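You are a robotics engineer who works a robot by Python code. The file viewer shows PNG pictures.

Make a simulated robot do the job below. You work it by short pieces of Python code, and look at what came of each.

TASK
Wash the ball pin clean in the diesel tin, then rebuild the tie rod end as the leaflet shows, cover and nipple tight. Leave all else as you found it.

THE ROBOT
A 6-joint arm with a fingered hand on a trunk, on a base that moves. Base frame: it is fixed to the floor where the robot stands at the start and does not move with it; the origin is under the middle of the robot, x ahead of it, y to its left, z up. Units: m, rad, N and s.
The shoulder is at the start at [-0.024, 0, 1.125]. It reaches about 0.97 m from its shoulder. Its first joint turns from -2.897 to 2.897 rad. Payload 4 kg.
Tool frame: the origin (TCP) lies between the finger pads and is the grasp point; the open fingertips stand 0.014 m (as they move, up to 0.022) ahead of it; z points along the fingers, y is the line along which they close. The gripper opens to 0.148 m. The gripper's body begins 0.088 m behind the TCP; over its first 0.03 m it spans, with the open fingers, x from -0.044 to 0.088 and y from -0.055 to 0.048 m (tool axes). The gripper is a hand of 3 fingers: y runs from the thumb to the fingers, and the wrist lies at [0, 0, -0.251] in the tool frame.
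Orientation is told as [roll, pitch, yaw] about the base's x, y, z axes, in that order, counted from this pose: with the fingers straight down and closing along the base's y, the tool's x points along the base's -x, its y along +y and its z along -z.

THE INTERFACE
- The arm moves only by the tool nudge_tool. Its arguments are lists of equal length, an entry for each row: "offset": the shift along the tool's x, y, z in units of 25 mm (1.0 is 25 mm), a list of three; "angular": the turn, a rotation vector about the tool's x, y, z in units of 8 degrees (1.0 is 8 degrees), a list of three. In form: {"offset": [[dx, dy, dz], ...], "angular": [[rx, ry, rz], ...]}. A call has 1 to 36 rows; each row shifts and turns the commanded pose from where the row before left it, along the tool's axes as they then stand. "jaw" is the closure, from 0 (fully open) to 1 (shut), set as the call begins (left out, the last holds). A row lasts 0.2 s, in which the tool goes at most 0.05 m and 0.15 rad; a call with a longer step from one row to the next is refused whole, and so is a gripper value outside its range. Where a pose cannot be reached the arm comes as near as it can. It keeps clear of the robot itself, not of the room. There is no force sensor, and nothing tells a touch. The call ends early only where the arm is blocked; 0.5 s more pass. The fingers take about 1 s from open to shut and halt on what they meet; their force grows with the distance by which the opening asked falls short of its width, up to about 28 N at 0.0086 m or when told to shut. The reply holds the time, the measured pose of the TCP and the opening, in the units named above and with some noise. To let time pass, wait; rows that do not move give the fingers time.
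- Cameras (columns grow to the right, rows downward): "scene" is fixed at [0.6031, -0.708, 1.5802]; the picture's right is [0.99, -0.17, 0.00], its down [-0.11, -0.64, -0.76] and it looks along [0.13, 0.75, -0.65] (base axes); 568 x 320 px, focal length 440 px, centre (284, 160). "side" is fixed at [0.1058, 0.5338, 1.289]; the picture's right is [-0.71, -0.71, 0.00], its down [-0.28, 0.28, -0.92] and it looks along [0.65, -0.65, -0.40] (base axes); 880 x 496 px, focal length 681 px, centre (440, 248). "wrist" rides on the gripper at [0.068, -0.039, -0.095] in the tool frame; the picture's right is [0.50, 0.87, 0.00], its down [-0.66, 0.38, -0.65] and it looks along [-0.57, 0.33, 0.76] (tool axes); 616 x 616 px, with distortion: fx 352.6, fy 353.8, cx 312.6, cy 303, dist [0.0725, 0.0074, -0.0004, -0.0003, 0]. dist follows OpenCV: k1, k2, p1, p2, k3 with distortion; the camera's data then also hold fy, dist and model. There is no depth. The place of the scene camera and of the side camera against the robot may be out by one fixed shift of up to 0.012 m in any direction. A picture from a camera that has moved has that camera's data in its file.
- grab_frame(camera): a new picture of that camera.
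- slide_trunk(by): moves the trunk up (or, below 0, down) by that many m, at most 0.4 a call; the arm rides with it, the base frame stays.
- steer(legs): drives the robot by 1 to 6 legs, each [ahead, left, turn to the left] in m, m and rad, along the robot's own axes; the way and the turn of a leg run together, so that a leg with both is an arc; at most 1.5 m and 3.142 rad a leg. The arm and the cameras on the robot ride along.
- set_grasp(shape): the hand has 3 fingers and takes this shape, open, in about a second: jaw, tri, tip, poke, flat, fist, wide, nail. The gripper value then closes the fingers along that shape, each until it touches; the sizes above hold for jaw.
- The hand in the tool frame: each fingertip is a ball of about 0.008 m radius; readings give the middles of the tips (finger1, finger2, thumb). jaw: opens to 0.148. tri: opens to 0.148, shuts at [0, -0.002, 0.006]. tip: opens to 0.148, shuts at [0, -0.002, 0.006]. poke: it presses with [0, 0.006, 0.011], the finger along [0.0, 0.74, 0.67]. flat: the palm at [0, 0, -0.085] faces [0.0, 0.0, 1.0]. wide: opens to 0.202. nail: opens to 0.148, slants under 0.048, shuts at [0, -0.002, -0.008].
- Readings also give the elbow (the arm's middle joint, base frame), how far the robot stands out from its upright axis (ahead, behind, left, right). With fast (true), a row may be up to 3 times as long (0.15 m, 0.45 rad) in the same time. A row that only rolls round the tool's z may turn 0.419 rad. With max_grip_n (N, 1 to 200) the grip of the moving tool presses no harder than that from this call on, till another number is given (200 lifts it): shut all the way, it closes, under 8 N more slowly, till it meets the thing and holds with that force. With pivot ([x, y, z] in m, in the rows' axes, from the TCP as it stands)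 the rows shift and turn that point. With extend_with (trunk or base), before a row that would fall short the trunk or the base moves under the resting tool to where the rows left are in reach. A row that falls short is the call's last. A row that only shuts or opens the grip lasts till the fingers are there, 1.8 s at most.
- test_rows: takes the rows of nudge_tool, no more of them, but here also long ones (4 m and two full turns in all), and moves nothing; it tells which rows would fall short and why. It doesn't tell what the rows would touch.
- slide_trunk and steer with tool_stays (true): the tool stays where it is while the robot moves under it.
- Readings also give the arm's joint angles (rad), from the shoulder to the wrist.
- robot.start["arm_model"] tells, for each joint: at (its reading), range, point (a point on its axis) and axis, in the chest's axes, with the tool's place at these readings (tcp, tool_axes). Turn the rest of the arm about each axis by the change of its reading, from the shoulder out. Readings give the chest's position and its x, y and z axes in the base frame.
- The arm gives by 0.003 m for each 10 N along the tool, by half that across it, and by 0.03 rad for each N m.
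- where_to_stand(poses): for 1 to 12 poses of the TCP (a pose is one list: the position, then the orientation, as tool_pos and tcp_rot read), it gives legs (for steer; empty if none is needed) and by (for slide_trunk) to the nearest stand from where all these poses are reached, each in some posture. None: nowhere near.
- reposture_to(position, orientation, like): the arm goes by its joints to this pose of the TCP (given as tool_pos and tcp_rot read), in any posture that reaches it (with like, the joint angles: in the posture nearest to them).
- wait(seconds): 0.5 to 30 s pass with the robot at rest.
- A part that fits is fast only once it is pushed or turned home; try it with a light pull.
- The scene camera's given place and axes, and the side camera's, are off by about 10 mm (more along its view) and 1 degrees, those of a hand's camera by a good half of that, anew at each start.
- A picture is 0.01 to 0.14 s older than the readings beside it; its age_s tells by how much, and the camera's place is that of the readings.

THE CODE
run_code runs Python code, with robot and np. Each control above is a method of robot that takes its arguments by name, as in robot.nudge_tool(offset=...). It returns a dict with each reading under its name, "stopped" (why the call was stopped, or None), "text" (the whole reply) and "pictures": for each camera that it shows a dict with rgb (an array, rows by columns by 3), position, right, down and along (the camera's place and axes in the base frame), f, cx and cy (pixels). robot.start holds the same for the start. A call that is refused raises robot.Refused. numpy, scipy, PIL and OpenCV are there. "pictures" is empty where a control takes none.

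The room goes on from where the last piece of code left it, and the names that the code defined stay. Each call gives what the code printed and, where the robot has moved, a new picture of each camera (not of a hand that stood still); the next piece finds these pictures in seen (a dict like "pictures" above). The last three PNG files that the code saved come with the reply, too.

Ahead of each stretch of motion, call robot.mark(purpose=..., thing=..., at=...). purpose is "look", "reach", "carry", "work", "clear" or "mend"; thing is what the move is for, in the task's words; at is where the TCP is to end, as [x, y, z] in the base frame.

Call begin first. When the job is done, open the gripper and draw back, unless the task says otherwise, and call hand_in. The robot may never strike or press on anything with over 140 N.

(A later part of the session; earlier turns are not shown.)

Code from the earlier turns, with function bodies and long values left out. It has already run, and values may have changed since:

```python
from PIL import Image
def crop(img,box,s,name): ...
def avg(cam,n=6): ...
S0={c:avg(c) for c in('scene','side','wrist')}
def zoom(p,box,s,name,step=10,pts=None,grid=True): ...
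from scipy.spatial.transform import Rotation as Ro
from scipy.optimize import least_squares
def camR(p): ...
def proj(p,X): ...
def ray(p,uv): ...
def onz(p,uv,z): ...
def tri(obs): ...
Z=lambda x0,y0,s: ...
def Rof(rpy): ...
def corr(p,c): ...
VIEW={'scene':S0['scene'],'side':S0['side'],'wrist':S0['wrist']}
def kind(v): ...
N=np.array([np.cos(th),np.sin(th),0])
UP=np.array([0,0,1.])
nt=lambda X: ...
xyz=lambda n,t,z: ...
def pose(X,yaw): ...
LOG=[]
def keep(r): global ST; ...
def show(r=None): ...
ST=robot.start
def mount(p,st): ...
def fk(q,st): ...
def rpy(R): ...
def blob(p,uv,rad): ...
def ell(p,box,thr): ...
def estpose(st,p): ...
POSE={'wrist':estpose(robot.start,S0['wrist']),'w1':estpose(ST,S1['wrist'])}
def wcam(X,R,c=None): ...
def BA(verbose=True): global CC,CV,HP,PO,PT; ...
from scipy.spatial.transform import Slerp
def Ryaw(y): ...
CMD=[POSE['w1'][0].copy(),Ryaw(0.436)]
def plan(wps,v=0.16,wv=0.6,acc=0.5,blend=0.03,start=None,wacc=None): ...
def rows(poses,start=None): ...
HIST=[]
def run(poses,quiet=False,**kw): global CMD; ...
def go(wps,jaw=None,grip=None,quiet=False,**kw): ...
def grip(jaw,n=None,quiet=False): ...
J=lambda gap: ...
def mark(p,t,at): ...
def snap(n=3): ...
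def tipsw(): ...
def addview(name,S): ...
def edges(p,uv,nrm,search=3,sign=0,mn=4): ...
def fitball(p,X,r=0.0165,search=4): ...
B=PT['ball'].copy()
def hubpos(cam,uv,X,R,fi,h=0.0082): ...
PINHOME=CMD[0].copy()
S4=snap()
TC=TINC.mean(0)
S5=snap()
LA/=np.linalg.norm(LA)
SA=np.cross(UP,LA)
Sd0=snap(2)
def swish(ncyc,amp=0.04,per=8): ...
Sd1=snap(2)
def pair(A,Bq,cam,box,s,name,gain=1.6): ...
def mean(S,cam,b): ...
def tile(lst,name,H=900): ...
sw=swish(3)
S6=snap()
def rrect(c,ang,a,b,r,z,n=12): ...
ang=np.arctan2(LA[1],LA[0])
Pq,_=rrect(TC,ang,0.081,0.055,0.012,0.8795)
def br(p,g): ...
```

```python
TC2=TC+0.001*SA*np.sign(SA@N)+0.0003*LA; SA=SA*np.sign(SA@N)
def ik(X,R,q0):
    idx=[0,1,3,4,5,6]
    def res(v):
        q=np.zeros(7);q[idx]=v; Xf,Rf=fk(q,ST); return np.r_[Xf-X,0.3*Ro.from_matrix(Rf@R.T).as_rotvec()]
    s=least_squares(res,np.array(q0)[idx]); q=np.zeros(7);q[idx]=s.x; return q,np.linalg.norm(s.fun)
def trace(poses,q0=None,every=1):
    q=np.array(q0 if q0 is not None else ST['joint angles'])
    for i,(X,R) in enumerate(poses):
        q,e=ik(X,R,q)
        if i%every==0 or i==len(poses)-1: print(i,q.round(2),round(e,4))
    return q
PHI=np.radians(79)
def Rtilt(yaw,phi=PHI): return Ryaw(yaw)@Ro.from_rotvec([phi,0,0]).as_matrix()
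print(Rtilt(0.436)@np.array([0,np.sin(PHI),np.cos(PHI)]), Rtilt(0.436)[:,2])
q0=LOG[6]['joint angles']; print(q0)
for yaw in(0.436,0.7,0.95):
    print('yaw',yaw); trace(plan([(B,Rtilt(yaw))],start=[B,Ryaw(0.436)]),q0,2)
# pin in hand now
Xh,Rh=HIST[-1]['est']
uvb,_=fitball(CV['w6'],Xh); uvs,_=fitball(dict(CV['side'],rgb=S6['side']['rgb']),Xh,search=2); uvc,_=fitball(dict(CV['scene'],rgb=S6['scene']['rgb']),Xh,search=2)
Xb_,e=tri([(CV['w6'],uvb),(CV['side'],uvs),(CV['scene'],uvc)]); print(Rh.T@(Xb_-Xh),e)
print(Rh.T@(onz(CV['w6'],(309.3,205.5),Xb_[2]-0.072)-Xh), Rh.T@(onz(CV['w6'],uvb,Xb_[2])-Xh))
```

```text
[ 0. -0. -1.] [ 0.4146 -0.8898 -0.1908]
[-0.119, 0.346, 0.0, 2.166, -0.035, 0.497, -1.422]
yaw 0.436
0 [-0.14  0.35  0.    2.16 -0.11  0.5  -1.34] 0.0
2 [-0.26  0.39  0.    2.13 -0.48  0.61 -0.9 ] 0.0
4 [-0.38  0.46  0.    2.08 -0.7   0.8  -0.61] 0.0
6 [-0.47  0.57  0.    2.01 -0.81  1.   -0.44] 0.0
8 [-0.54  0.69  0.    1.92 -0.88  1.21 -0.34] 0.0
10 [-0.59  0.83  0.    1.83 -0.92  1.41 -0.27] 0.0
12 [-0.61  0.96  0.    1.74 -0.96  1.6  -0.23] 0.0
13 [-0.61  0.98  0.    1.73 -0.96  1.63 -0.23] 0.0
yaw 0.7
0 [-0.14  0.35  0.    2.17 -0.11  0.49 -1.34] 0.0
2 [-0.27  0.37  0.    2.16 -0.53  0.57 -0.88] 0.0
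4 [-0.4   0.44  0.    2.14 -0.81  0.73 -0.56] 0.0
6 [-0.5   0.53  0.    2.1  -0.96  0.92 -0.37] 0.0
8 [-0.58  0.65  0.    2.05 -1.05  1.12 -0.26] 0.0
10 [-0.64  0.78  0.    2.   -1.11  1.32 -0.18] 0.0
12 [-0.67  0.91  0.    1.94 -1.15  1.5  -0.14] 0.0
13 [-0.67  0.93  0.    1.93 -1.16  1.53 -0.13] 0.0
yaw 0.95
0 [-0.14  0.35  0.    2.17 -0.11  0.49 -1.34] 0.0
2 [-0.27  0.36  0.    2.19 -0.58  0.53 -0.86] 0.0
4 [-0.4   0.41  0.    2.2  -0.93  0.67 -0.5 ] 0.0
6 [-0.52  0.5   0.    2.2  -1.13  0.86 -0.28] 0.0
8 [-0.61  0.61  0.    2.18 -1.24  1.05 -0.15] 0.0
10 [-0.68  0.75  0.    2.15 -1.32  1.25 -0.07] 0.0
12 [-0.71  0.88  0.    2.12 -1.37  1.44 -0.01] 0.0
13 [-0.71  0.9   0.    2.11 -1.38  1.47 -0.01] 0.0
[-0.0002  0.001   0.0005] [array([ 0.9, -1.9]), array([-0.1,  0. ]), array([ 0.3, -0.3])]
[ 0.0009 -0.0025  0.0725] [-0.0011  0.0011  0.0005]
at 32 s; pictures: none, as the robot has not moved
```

```python
def circ(c,n=72,a0=0,a1=360):
    a=np.radians(np.linspace(a0,a1,n,endpoint=(a1-a0<360))); return np.c_[c[0]+c[3]*np.cos(a),c[1]+c[3]*np.sin(a),np.full(n,c[2])]
def circ_edges(p,c,search=3,sign=0,arcs=None,mn=6,n=72):
    P_=np.vstack([circ(c,max(6,int(n*(b-a)/360)),a,b) for a,b in (arcs or [(0,360)])])
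    tg=np.cross(UP,P_-np.r_[c[:3]]); uv=proj(p,P_); t=proj(p,P_+tg*0.01)-uv; nr=np.c_[t[:,1],-t[:,0]]; nr/=np.linalg.norm(nr,axis=1)[:,None]
    o=proj(p,P_+(P_-np.r_[c[:3]])*.01)-uv; nr*=np.sign((nr*o).sum(1))[:,None]
    H,Wd=p['rgb'].shape[:2]; m=(uv[:,0]>4)&(uv[:,0]<Wd-4)&(uv[:,1]>4)&(uv[:,1]<H-4)
    E,ok=edges(p,uv[m],nr[m],search,sign,mn); return E[ok]
def circ_res(p,c,E):
    C=proj(p,circ(c,240)); d=np.linalg.norm(E[:,None]-C[None],axis=2); i=d.argmin(1)
    t=C[(i+1)%240]-C[i-1]; t/=np.linalg.norm(t,axis=1)[:,None]; r=E-C[i]; return r[:,0]*t[:,1]-r[:,1]*t[:,0]
def fitcirc(views,c,free=(0,1,3),search=3,sign=0,mn=6,its=3):
    c=np.array(c,float); free=list(free); views=[v if isinstance(v,tuple) else (v,None) for v in views]
    for it in range(its):
        Es=[circ_edges(p,c,search if it==0 else 1.8,sign,arcs,mn) for p,arcs in views]
        def res(x):
            cc=c.copy();cc[free]=x; return np.concatenate([circ_res(p,cc,E) for (p,_),E in zip(views,Es)])
        s=least_squares(res,c[free],loss='cauchy',f_scale=.4,x_scale=.001,diff_step=None); c[free]=s.x
    return c,len(s.fun),np.median(np.abs(s.fun)).round(2)
c0=np.r_[onz(CV['w4'],(310,153),0.8685),0.011]
HOLE,n_,e=fitcirc([CV['w4']],c0,sign=1); print(HOLE,n_,e,PT['ball'],PINHOME)
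for v in('side','scene'): print(v,fitcirc([dict(CV[v],rgb=S6[v]['rgb'])],HOLE,sign=1,search=2))
Hs=np.r_[PT['housing'],0.0225]
print('inner',fitcirc([CV['w1']],Hs,sign=1,search=5))
print('outer',fitcirc([CV['w1']],np.r_[PT['housing'],0.0285],sign=-1,search=4))
print('inner w4',fitcirc([CV['w4']],Hs,sign=1,search=6))
```

```text
[0.7005 0.0004 0.8685 0.0114] 72 0.05 [0.6994 0.0007 0.9029] [0.6985 0.0017 0.9049]
side (array([0.6994, 0.0005, 0.8685, 0.0114]), 72, np.float64(0.08))
scene (array([0.6994, 0.0005, 0.8685, 0.0111]), 72, np.float64(0.05))
inner (array([ 0.7655, -0.0977,  0.9559,  0.0222]), 69, np.float64(0.1))
outer (array([ 0.7654, -0.0975,  0.9559,  0.0276]), 72, np.float64(0.15))
inner w4 (array([ 0.7664, -0.0975,  0.9559,  0.022 ]), 42, np.float64(0.13))
at 32 s; pictures: none, as the robot has not moved
```

```python
OFF=np.array([0.0004,0.0006,-0.0007])
HOLE[:2]=[0.6996,0.0005]
Gp=np.r_[HOLE[:2]-OFF[:2],0.9055]
mark('carry','ball pin',Gp)
p1=plan([(xyz(0.79,0.53,1.05),None),(xyz(0.68,0.35,1.055),None),(Gp+[0,0,0.10],None),(Gp+[0,0,0.055],None)],v=0.18,blend=[0.06,0.04,0.03])
run(p1)
S7=snap(2); W=addview('w7',S7)
print(fitcirc([CV['w7']],HOLE,sign=1,search=4))
zoom(W,(220,110,410,360),5,'a.png',20,pts=proj(W,circ(HOLE,24))-.5)
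zoom(S7['side'],(350,190,440,320),9,'b.png')
zoom(S7['scene'],(240,130,310,210),12,'c.png')
```

```text
t 34.8 pos [0.6999, -0.0007, 0.9593] rot [0.0, 0.0, 0.436] gap 0.0302 stopped None
  tips [[0.0188, 0.0111, 0.0054], [-0.0185, 0.0113, 0.0047], [0.0007, -0.0196, 0.0051]] q [-0.117, 0.222, 0.0, 2.143, -0.026, 0.646, -1.435] base [0.3774, -0.1984, 0.432]
  est-cmd mm [ 0.2  0.1 -0.8] read-cmd [ 0.7 -0.6 -1.2] fk-cmd [ 0.1 -0.7 -0.4] rot mrad [-0.4  0.1 -1.2] chest [0.3281, -0.2232, 1.1301]
(array([0.7   , 0.0008, 0.8685, 0.0115]), 56, np.float64(0.09))
at 35 s; pictures: scene, wrist, side, a.png, b.png, c.png
```

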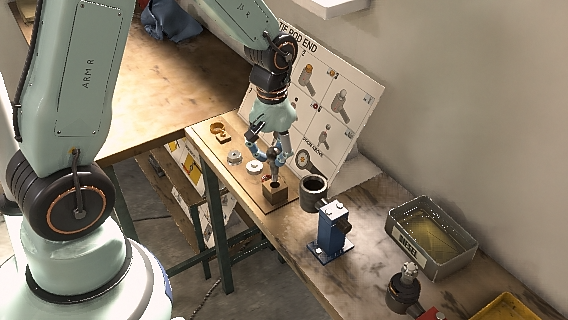

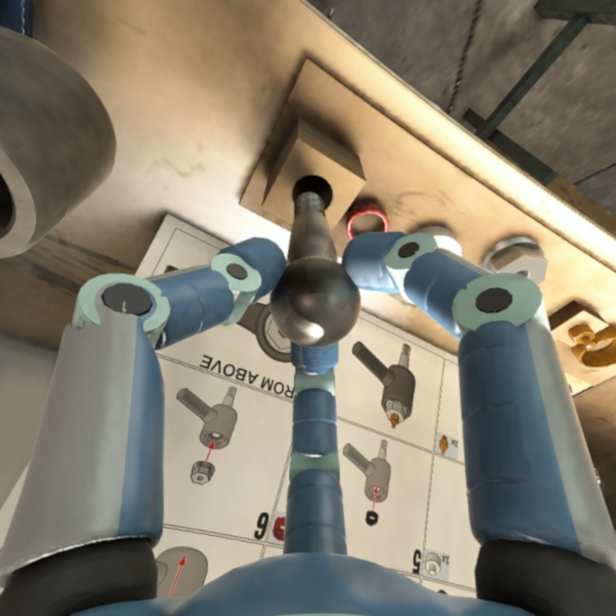

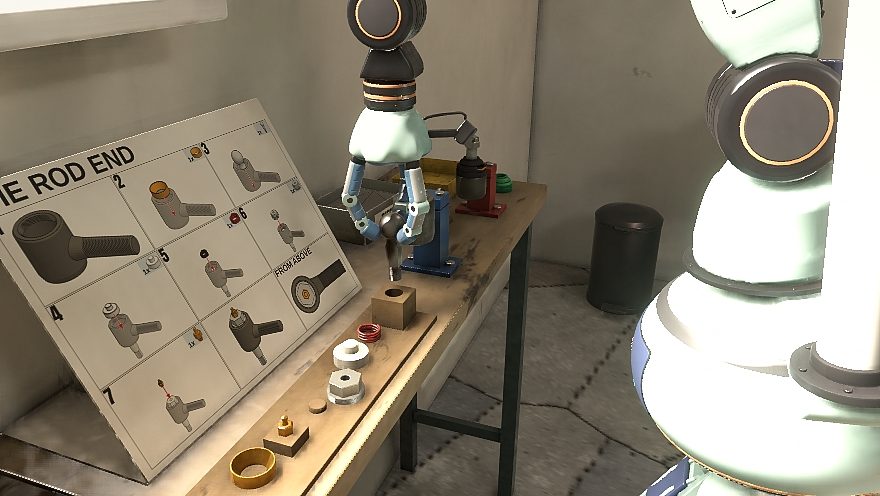

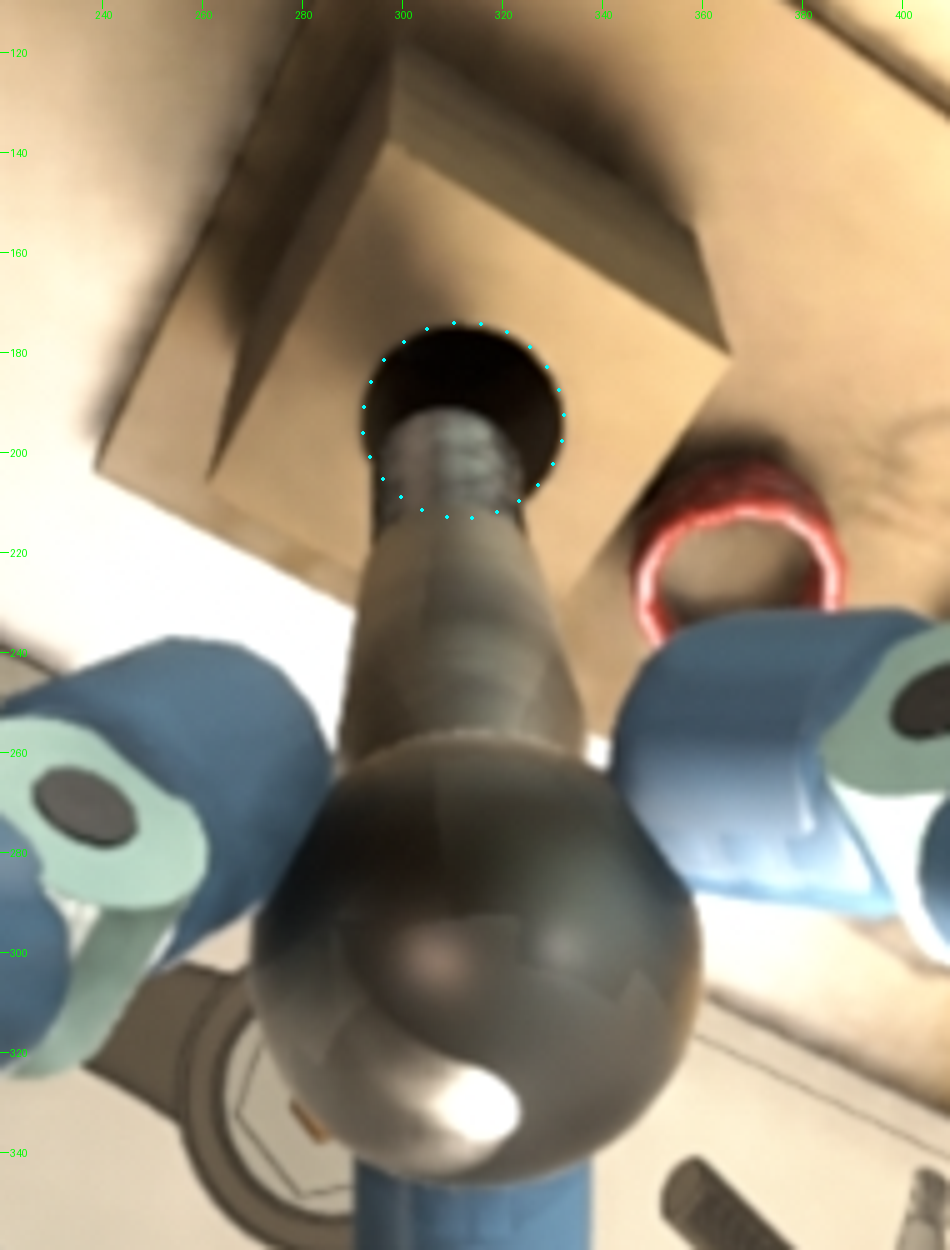

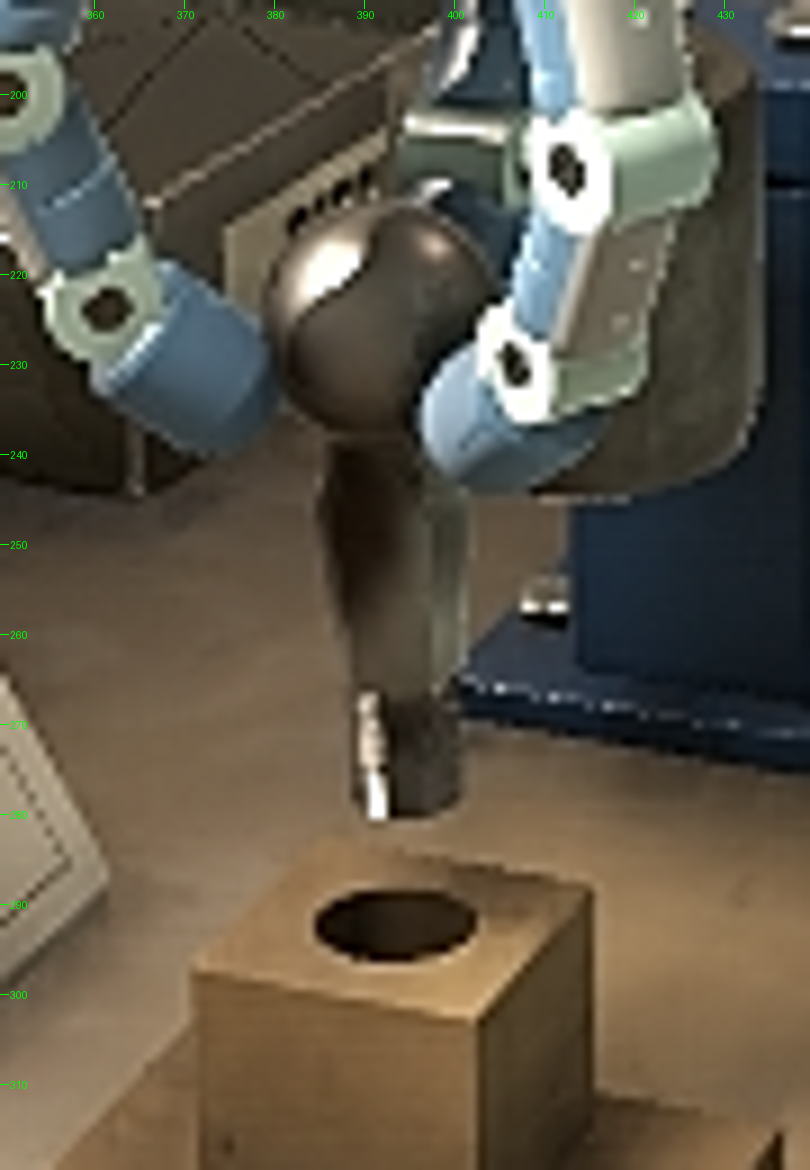

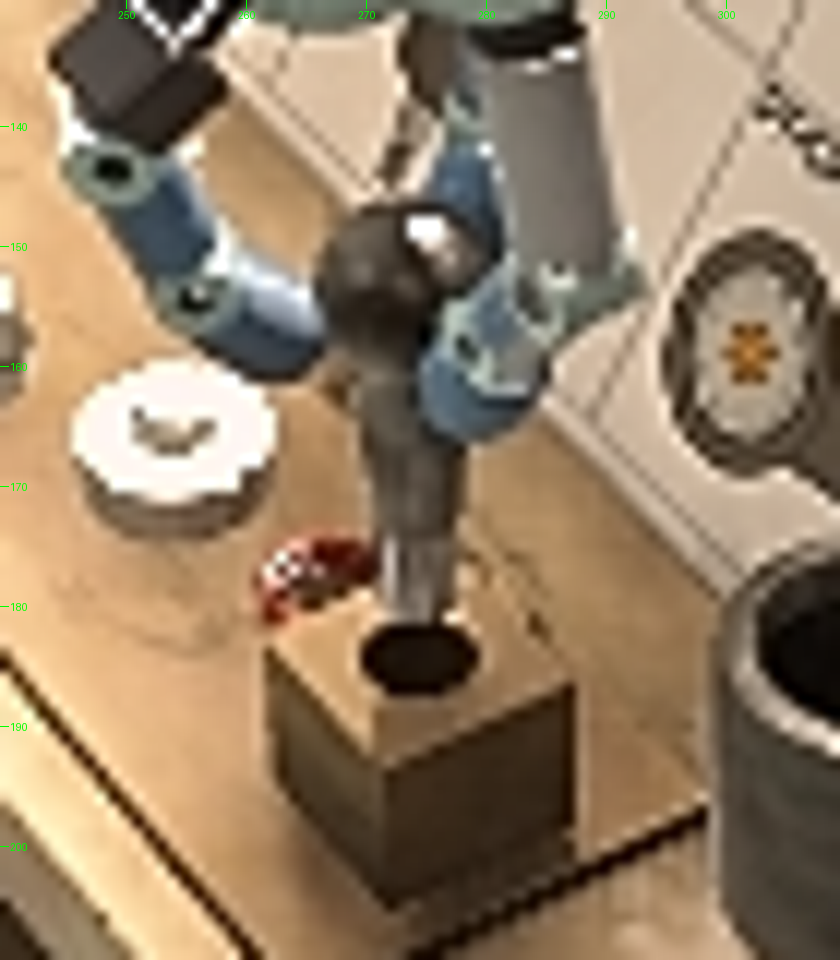

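```python
Gp=np.r_[0.6994,0.0005,0.9050]
mark('carry','ball pin',Gp)
go([(Gp+[0,0.001,0.036],None),(Gp,None)],v=0.06,blend=0.01)
grip(J(0.048),200)
S8=snap(2); W=addview('w8',S8)
obs=[(p,fitball(p,PT['ball'],search=3)[0]) for p in (CV['w8'],dict(CV['side'],rgb=S8['side']['rgb']),dict(CV['scene'],rgb=S8['scene']['rgb']))]
B2,e=tri(obs); print(B2,e)
RB=Rtilt(0.6); GB=B2-0.003*RB[:,2]-OFF
path=plan([(GB,RB)],wv=0.65)
o,a=rows(path); print(robot.test_rows(offset=o,angular=a)['text'])
zoom(S8['side'],(320,190,460,340),7,'b.png')
```

```text
t 36.4 pos [0.6998, 0.001, 0.9031] rot [0.0, 0.0, 0.436] gap 0.03 stopped None
  tips [[0.0188, 0.0111, 0.0054], [-0.0185, 0.0113, 0.0047], [0.0007, -0.0196, 0.0051]] q [-0.117, 0.347, 0.0, 2.164, -0.031, 0.497, -1.426] base [0.3775, -0.1984, 0.432]
  est-cmd mm [ 0.4  1.  -0.7] read-cmd [ 0.4  0.5 -1.9] fk-cmd [ 1.3  0.8 -0.2] rot mrad [-0.1  0.2 -1.2] chest [0.3282, -0.2232, 1.1301]
t 37.4 pos [0.6995, 0.0013, 0.9049] rot [0.0, 0.0, 0.436] gap 0.0493 stopped None
  tips [[0.0285, 0.0158, 0.0056], [-0.027, 0.0161, 0.0058], [0.0002, -0.0321, 0.0052]] q [-0.117, 0.346, 0.0, 2.166, -0.031, 0.499, -1.426] base [0.3775, -0.1984, 0.432]
  est-cmd mm [-0.3  1.4  0.3] read-cmd [ 0.1  0.8 -0.1] fk-cmd [ 0.1 -0.  -0.1] rot mrad [ 0.2  1.  -0.8] chest [0.3281, -0.2233, 1.1301]
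[0.7005 0.0008 0.902 ] [array([0.1, 1.3]), array([-0.2, -0.2]), array([-0.2,  0.3])]
every row is in reach
fingertips at the last pose, as now bent (base frame): [[0.677, -0.015, 0.886], [0.724, 0.016, 0.886], [0.705, -0.006, 0.933]]
at 38 s; pictures: scene, wrist, side, b.png
```

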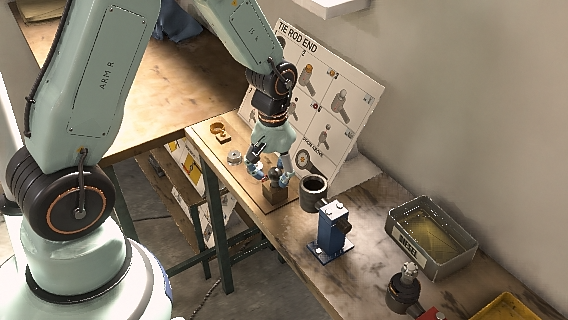

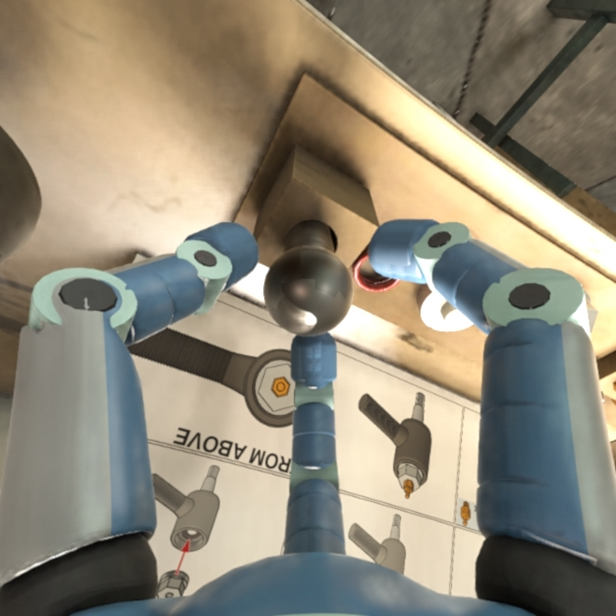

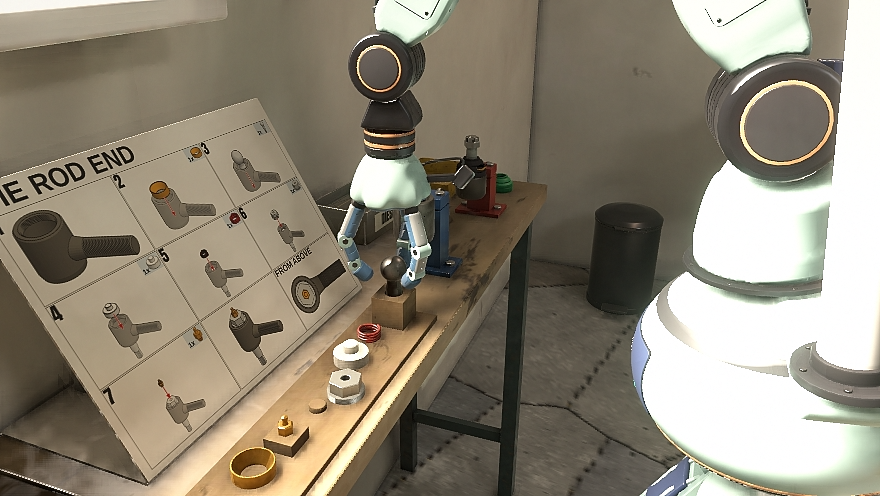

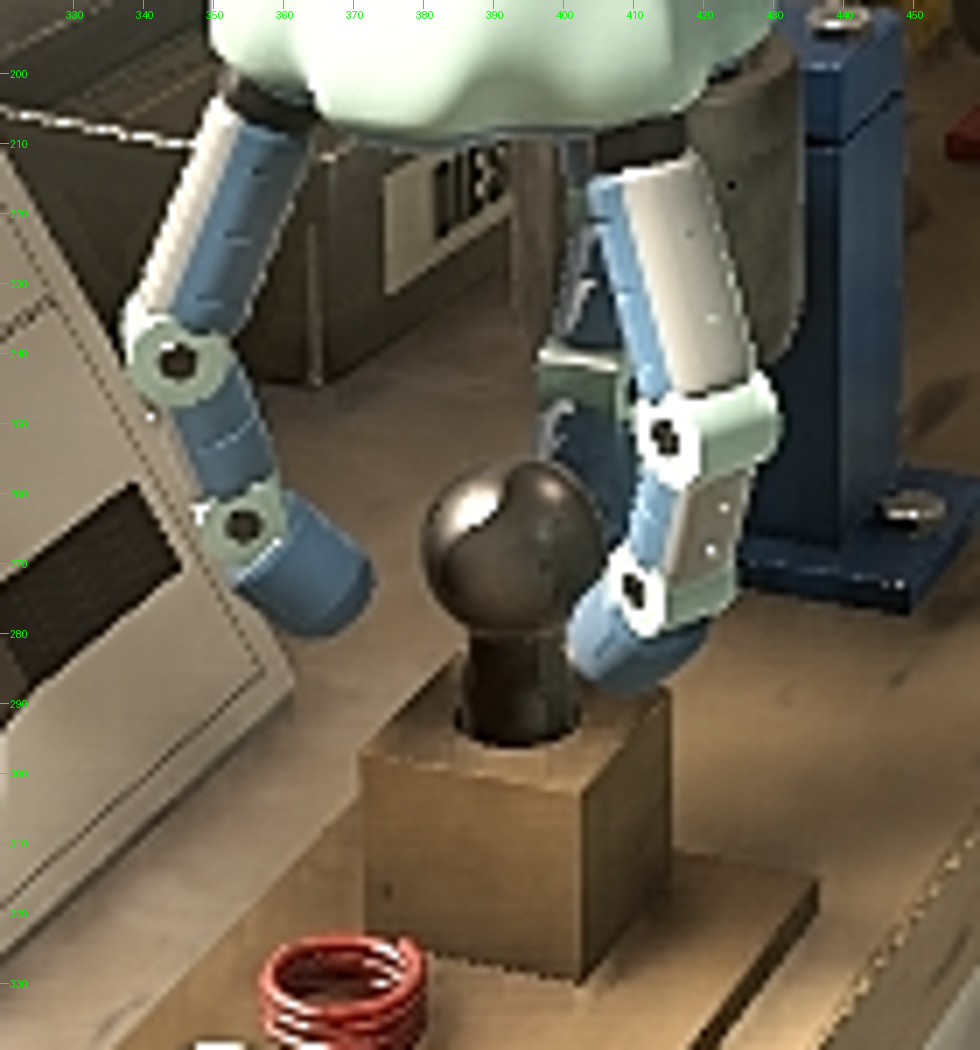

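```python
GB=np.array([0.6998,0.0006,0.9032])-0.003*RB[:,2]-OFF
mark('reach','ball pin',GB)
go([(GB,RB)],wv=0.6)
S9=snap(2); W=addview('w9',S9)
Xh,Rh=HIST[-1]['est']
uv,r_=fitball(W,B2,search=6); print(uv,r_,proj(W,B2),proj(W,Xh+0.003*Rh[:,2]))
zoom(W,(120,120,500,440),3.2,'a.png',20,pts=proj(W,np.vstack([tipsw(),B2]))-.5)
zoom(S9['side'],(240,180,480,420),5,'b.png')
zoom(S9['scene'],(190,90,330,220),8,'c.png')
```

```text
t 40.9 pos [0.6982, 0.0037, 0.9035] rot [-1.38, 0.001, 0.598] gap 0.0497 stopped None
  tips [[0.0285, 0.0158, 0.0056], [-0.0286, 0.0161, 0.0058], [0.0002, -0.0321, 0.0052]] q [-0.653, 0.946, 0.0, 1.847, -1.077, 1.564, -0.178] base [0.3774, -0.1984, 0.432]
  est-cmd mm [ 0.1  1.2 -0.5] read-cmd [ 0.5  1.3 -1. ] fk-cmd [ 0.7 -0.1  0.9] rot mrad [-0.4  1.4 -2.2] chest [0.328, -0.2233, 1.1301]
(np.float64(316.6327334877499), np.float64(291.71393823981606)) 0.016741295687846592 [[315.1476 294.0111]] [[313.1486 293.5442]]
at 41 s; pictures: scene, wrist, side, a.png, b.png, c.png
```

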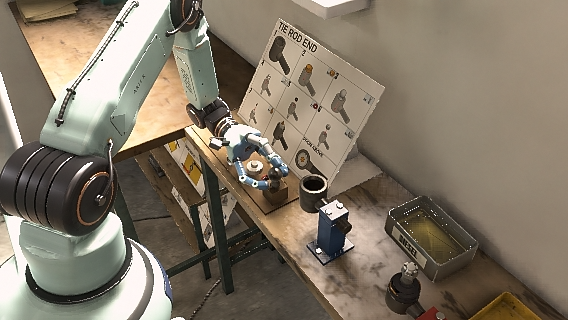

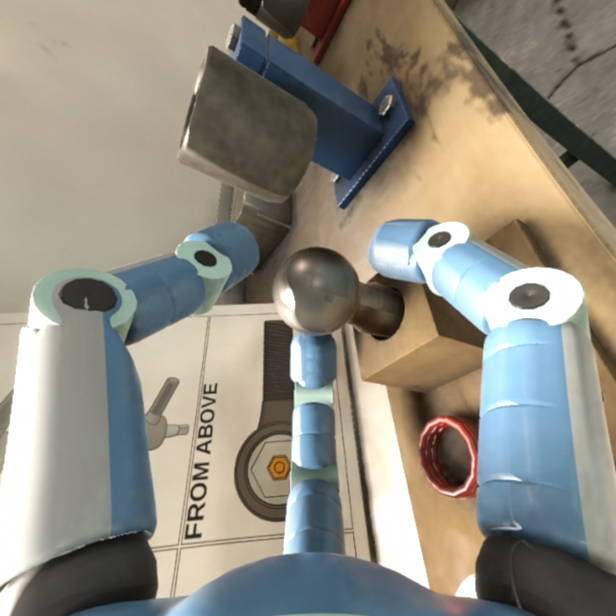

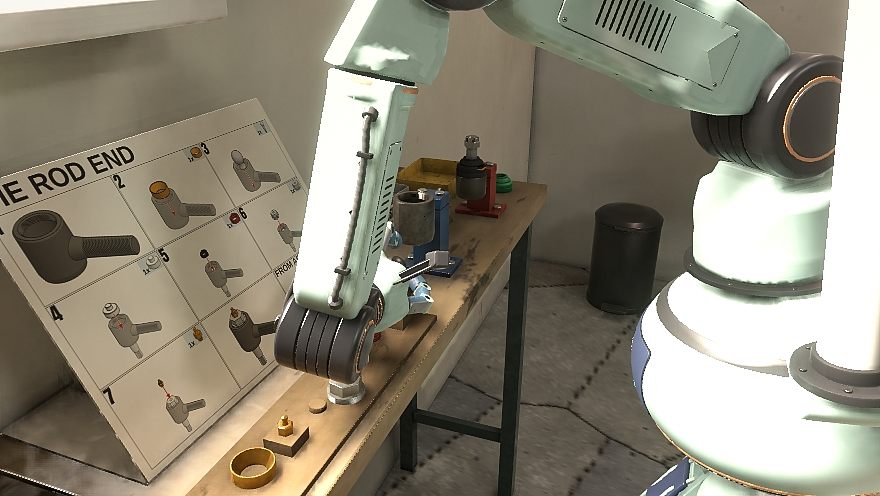

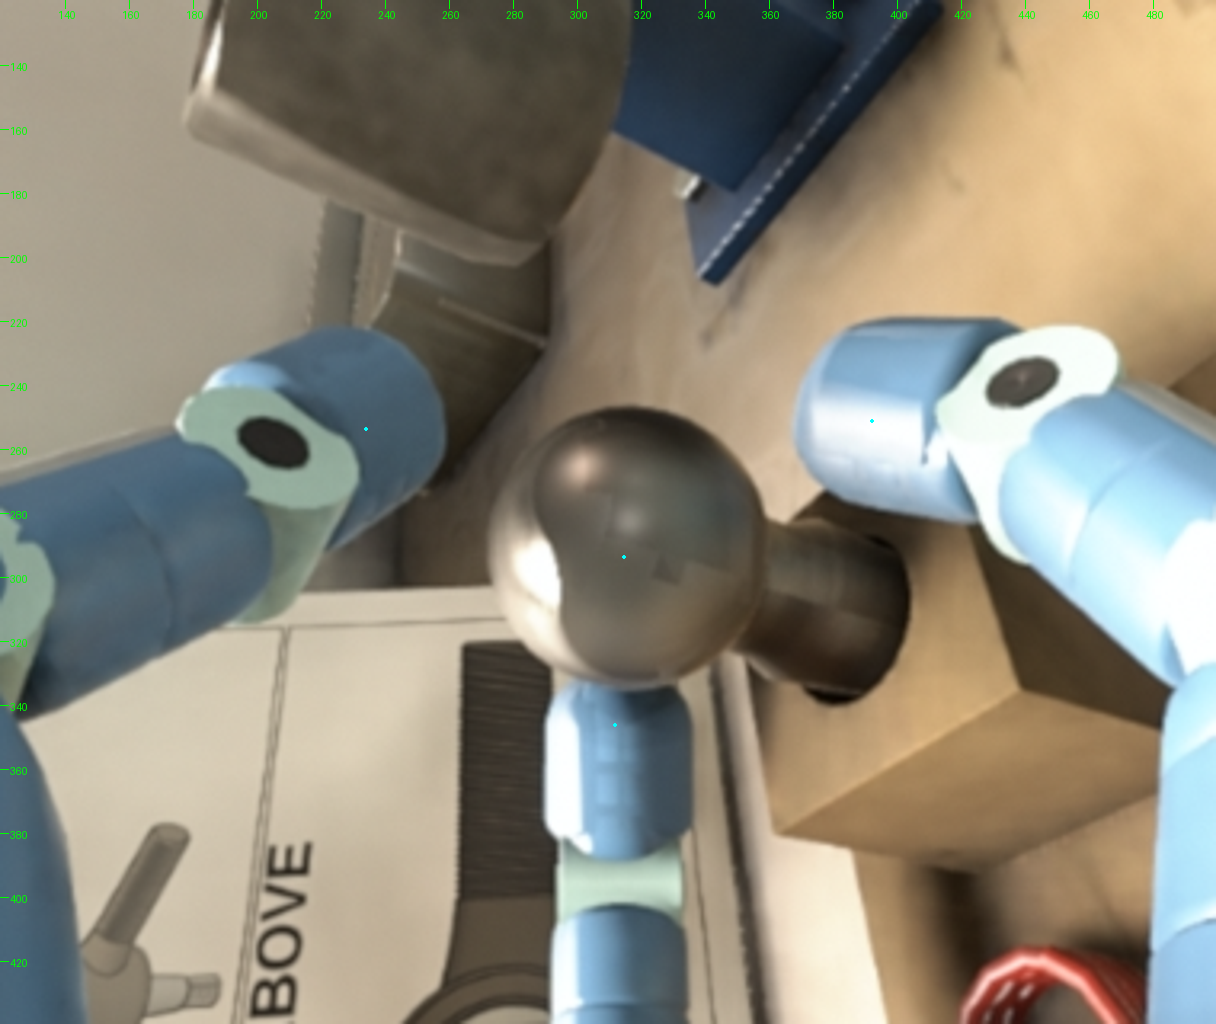

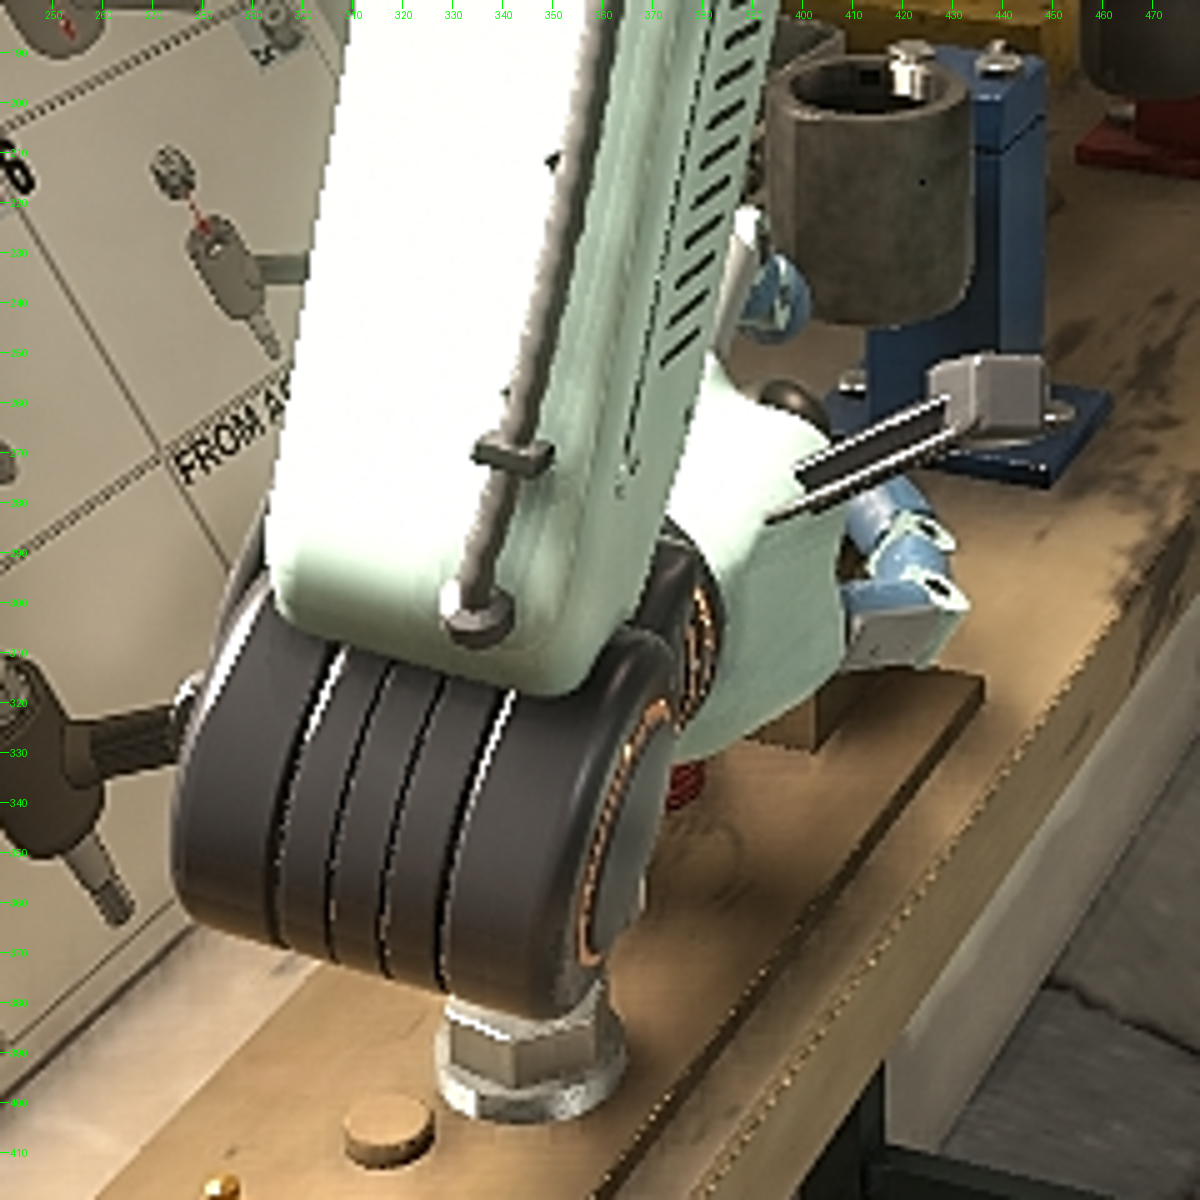

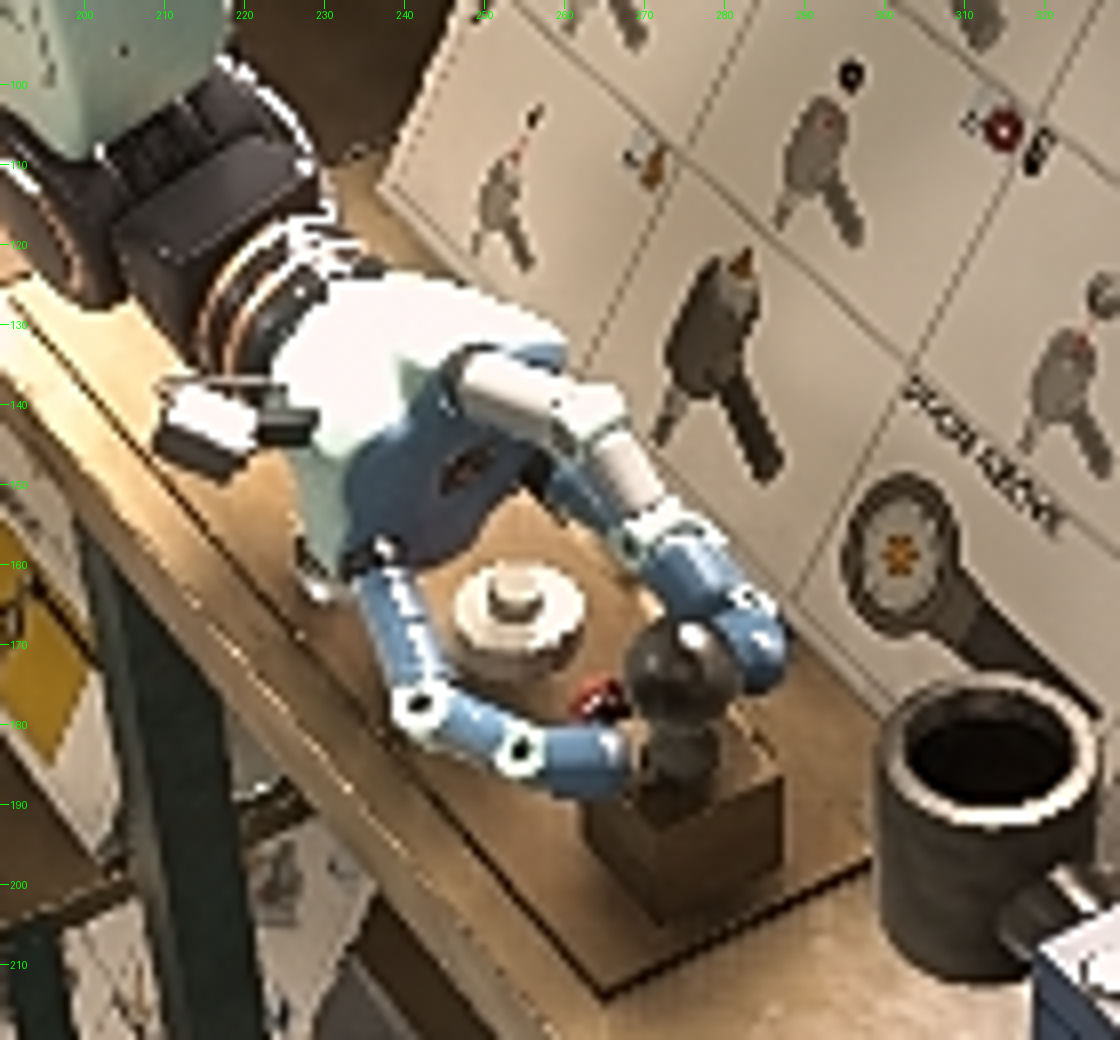

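```python
grip(1,22)
S10=snap(2)
RW=Ryaw(np.arctan2(SA[1],SA[0])-np.radians(30)); print(rpy(RW))
DW=np.r_[(TC2-0.008*SA+0.0045*LA)[:2],0.851]-OFF
sl=Slerp([0,1],Ro.from_matrix([RB,RW]))
GB=CMD[0].copy()
WP=[(GB+[0,0,0.065],RB),(xyz(0.63,0.335,1.03),sl(0.6).as_matrix()),(xyz(0.76,0.51,1.015),RW),(np.r_[DW[:2],0.965],RW),(np.r_[DW[:2],0.925],RW)]
path=plan(WP,v=0.15,wv=0.6,acc=0.35,blend=[0.015,0.05,0.05,0.02])
pt=np.array([0,np.sin(PHI),np.cos(PHI)])*0.073+[0,0,.003]
for X,R in path[::2]: print(nt(X).round(3),'wrist',nt(X-0.251*R[:,2]).round(3),'tip',nt(X+R@pt).round(3))
o,a=rows(path); print(len(path),robot.test_rows(offset=o,angular=a)['text'])
zoom(S10['wrist'],(120,120,500,440),3,'a.png',20)
```

```text
t 42.2 pos [0.6983, 0.0035, 0.9032] rot [-1.378, 0.001, 0.598] gap 0.0319 stopped None
  tips [[0.0189, 0.0109, 0.0042], [-0.0195, 0.0109, 0.0047], [0.0005, -0.0206, 0.0054]] q [-0.653, 0.946, 0.0, 1.848, -1.077, 1.562, -0.178] base [0.3775, -0.1984, 0.432]
  est-cmd mm [ 0.2  1.  -0.8] read-cmd [ 0.6  1.1 -1.3] fk-cmd [ 0.6 -0.3  0.3] rot mrad [ 0.8  2.2 -2.1] chest [0.3281, -0.2233, 1.1301]
[ 0.      0.     -0.2044]
[0.635 0.288 0.911] wrist [0.594 0.045 0.959] tip [0.636 0.291 0.838]
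[0.635 0.289 0.962] wrist [0.594 0.046 1.01 ] tip [0.636 0.292 0.888]
[0.634 0.299 0.983] wrist [0.611 0.066 1.073] tip [0.638 0.288 0.91 ]
[0.633 0.311 0.998] wrist [0.627 0.1   1.135] tip [0.642 0.286 0.93 ]
[0.633 0.324 1.013] wrist [0.639 0.147 1.19 ] tip [0.649 0.287 0.951]
[0.64  0.344 1.023] wrist [0.653 0.208 1.234] tip [0.663 0.297 0.972]
[0.671 0.39  1.025] wrist [0.684 0.296 1.258] tip [0.7   0.336 0.984]
[0.706 0.437 1.021] wrist [0.716 0.38  1.265] tip [0.741 0.381 0.989]
[0.742 0.485 1.016] wrist [0.746 0.467 1.267] tip [0.782 0.427 0.995]
[0.775 0.532 1.001] wrist [0.775 0.532 1.252] tip [0.817 0.474 0.984]
[0.806 0.576 0.975] wrist [0.806 0.576 1.226] tip [0.848 0.518 0.958]
[0.816 0.592 0.932] wrist [0.816 0.592 1.183] tip [0.859 0.534 0.915]
24 every row is in reach
fingertips at the last pose, as now bent (base frame): [[0.973, -0.183, 0.92], [1.011, -0.191, 0.92], [0.985, -0.218, 0.92]]
at 42 s; pictures: scene, wrist, side, a.png
```

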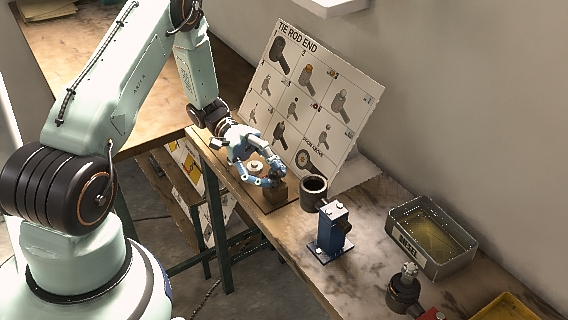

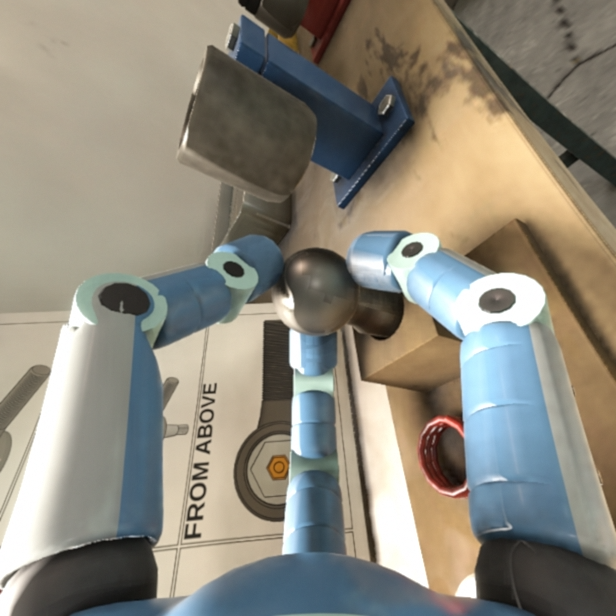

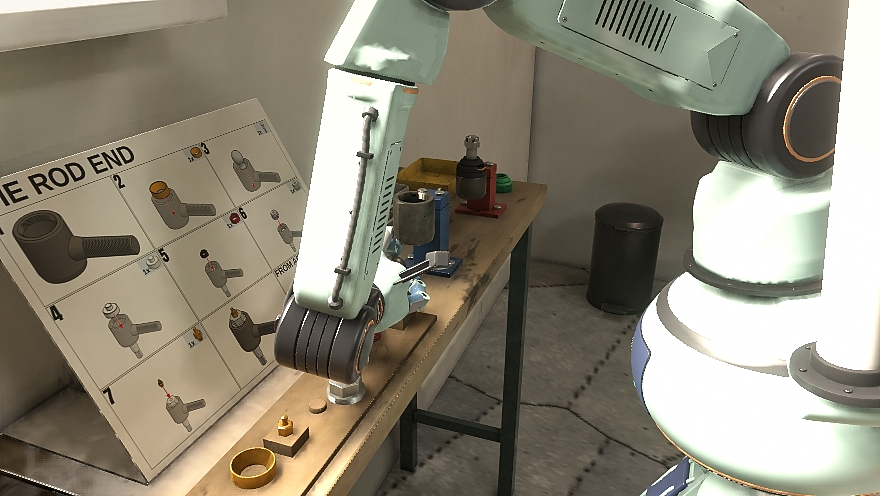

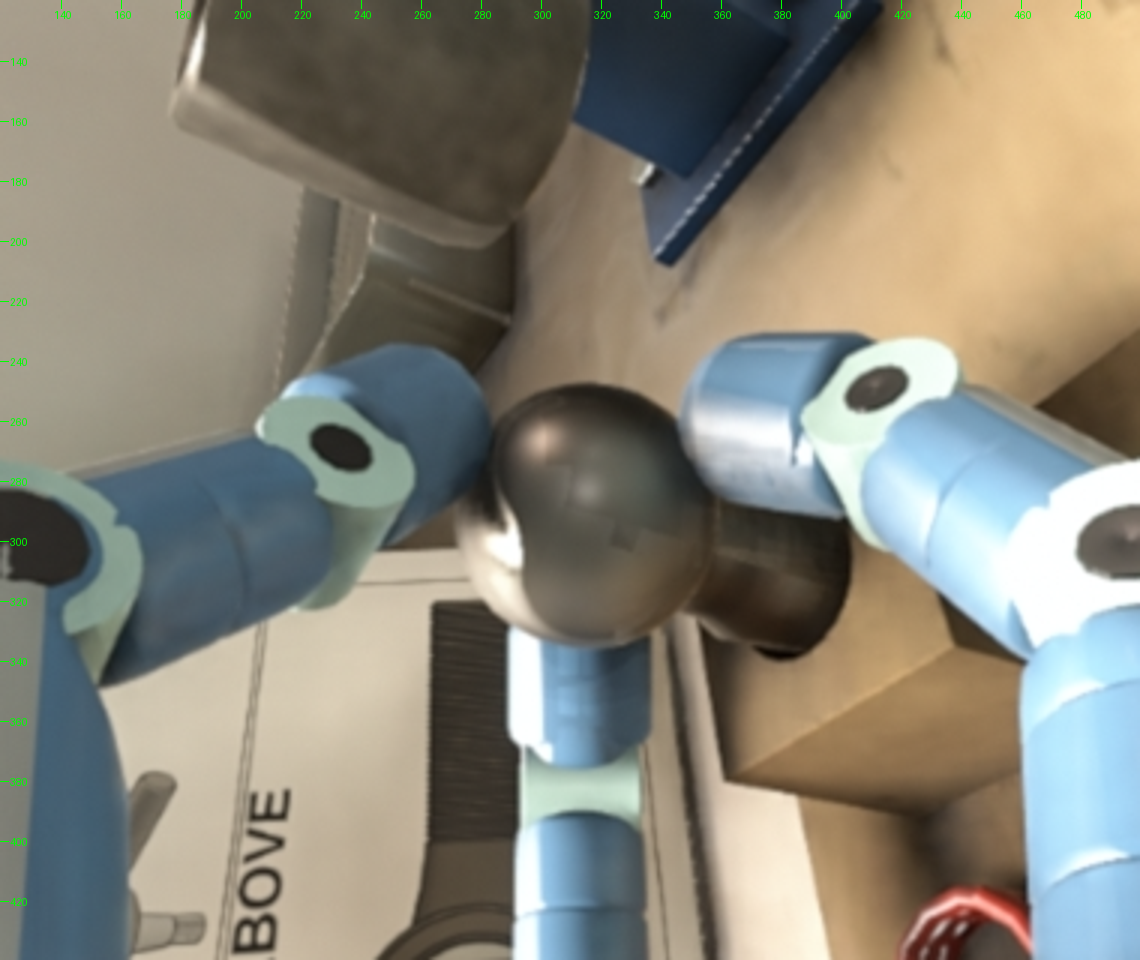

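```python
WP=[(GB+[0,0,0.07],RB),(xyz(0.63,0.335,1.05),sl(0.6).as_matrix()),(xyz(0.76,0.51,1.035),RW),(np.r_[DW[:2],0.975],RW),(np.r_[DW[:2],0.925],RW)]
mark('carry','ball pin',np.r_[DW[:2],0.925])
go(WP,v=0.15,wv=0.6,acc=0.35,blend=[0.015,0.05,0.05,0.02])
S11=snap(2); W=addview('w11',S11)
Xh,Rh=HIST[-1]['est']
Pq,_=rrect(TC2,ang,0.0795,0.054,0.012,0.8795)
zoom(br(W,1.7),(0,0,616,616),2,'a.png',50,pts=proj(W,np.vstack([Pq,Xh+Rh@pt]))-.5)
zoom(br(S11['side'],1.7),(300,110,430,260),8,'b.png',pts=proj(CV['side'],Xh+Rh@pt)-.5)
zoom(br(S11['scene'],1.5),(375,160,490,290),9,'c.png',pts=proj(CV['scene'],Xh+Rh@pt)-.5)
```

```text
t 47.7 pos [0.9893, -0.1969, 0.9234] rot [0.001, 0.003, -0.207] gap 0.0319 stopped None
  tips [[0.0189, 0.0109, 0.0042], [-0.0187, 0.0103, 0.0053], [-0.0003, -0.02, 0.0036]] q [0.424, 0.794, 0.0, 1.206, 0.066, 1.023, -1.384] base [0.3774, -0.1984, 0.432]
  est-cmd mm [-0.   1.1 -1.2] read-cmd [ 0.7  1.2 -1.6] fk-cmd [ 0.5 -0.5  0.1] rot mrad [ 1.6  3.3 -2.3] chest [0.3282, -0.2233, 1.1301]
at 48 s; pictures: scene, wrist, side, a.png, b.png, c.png
```

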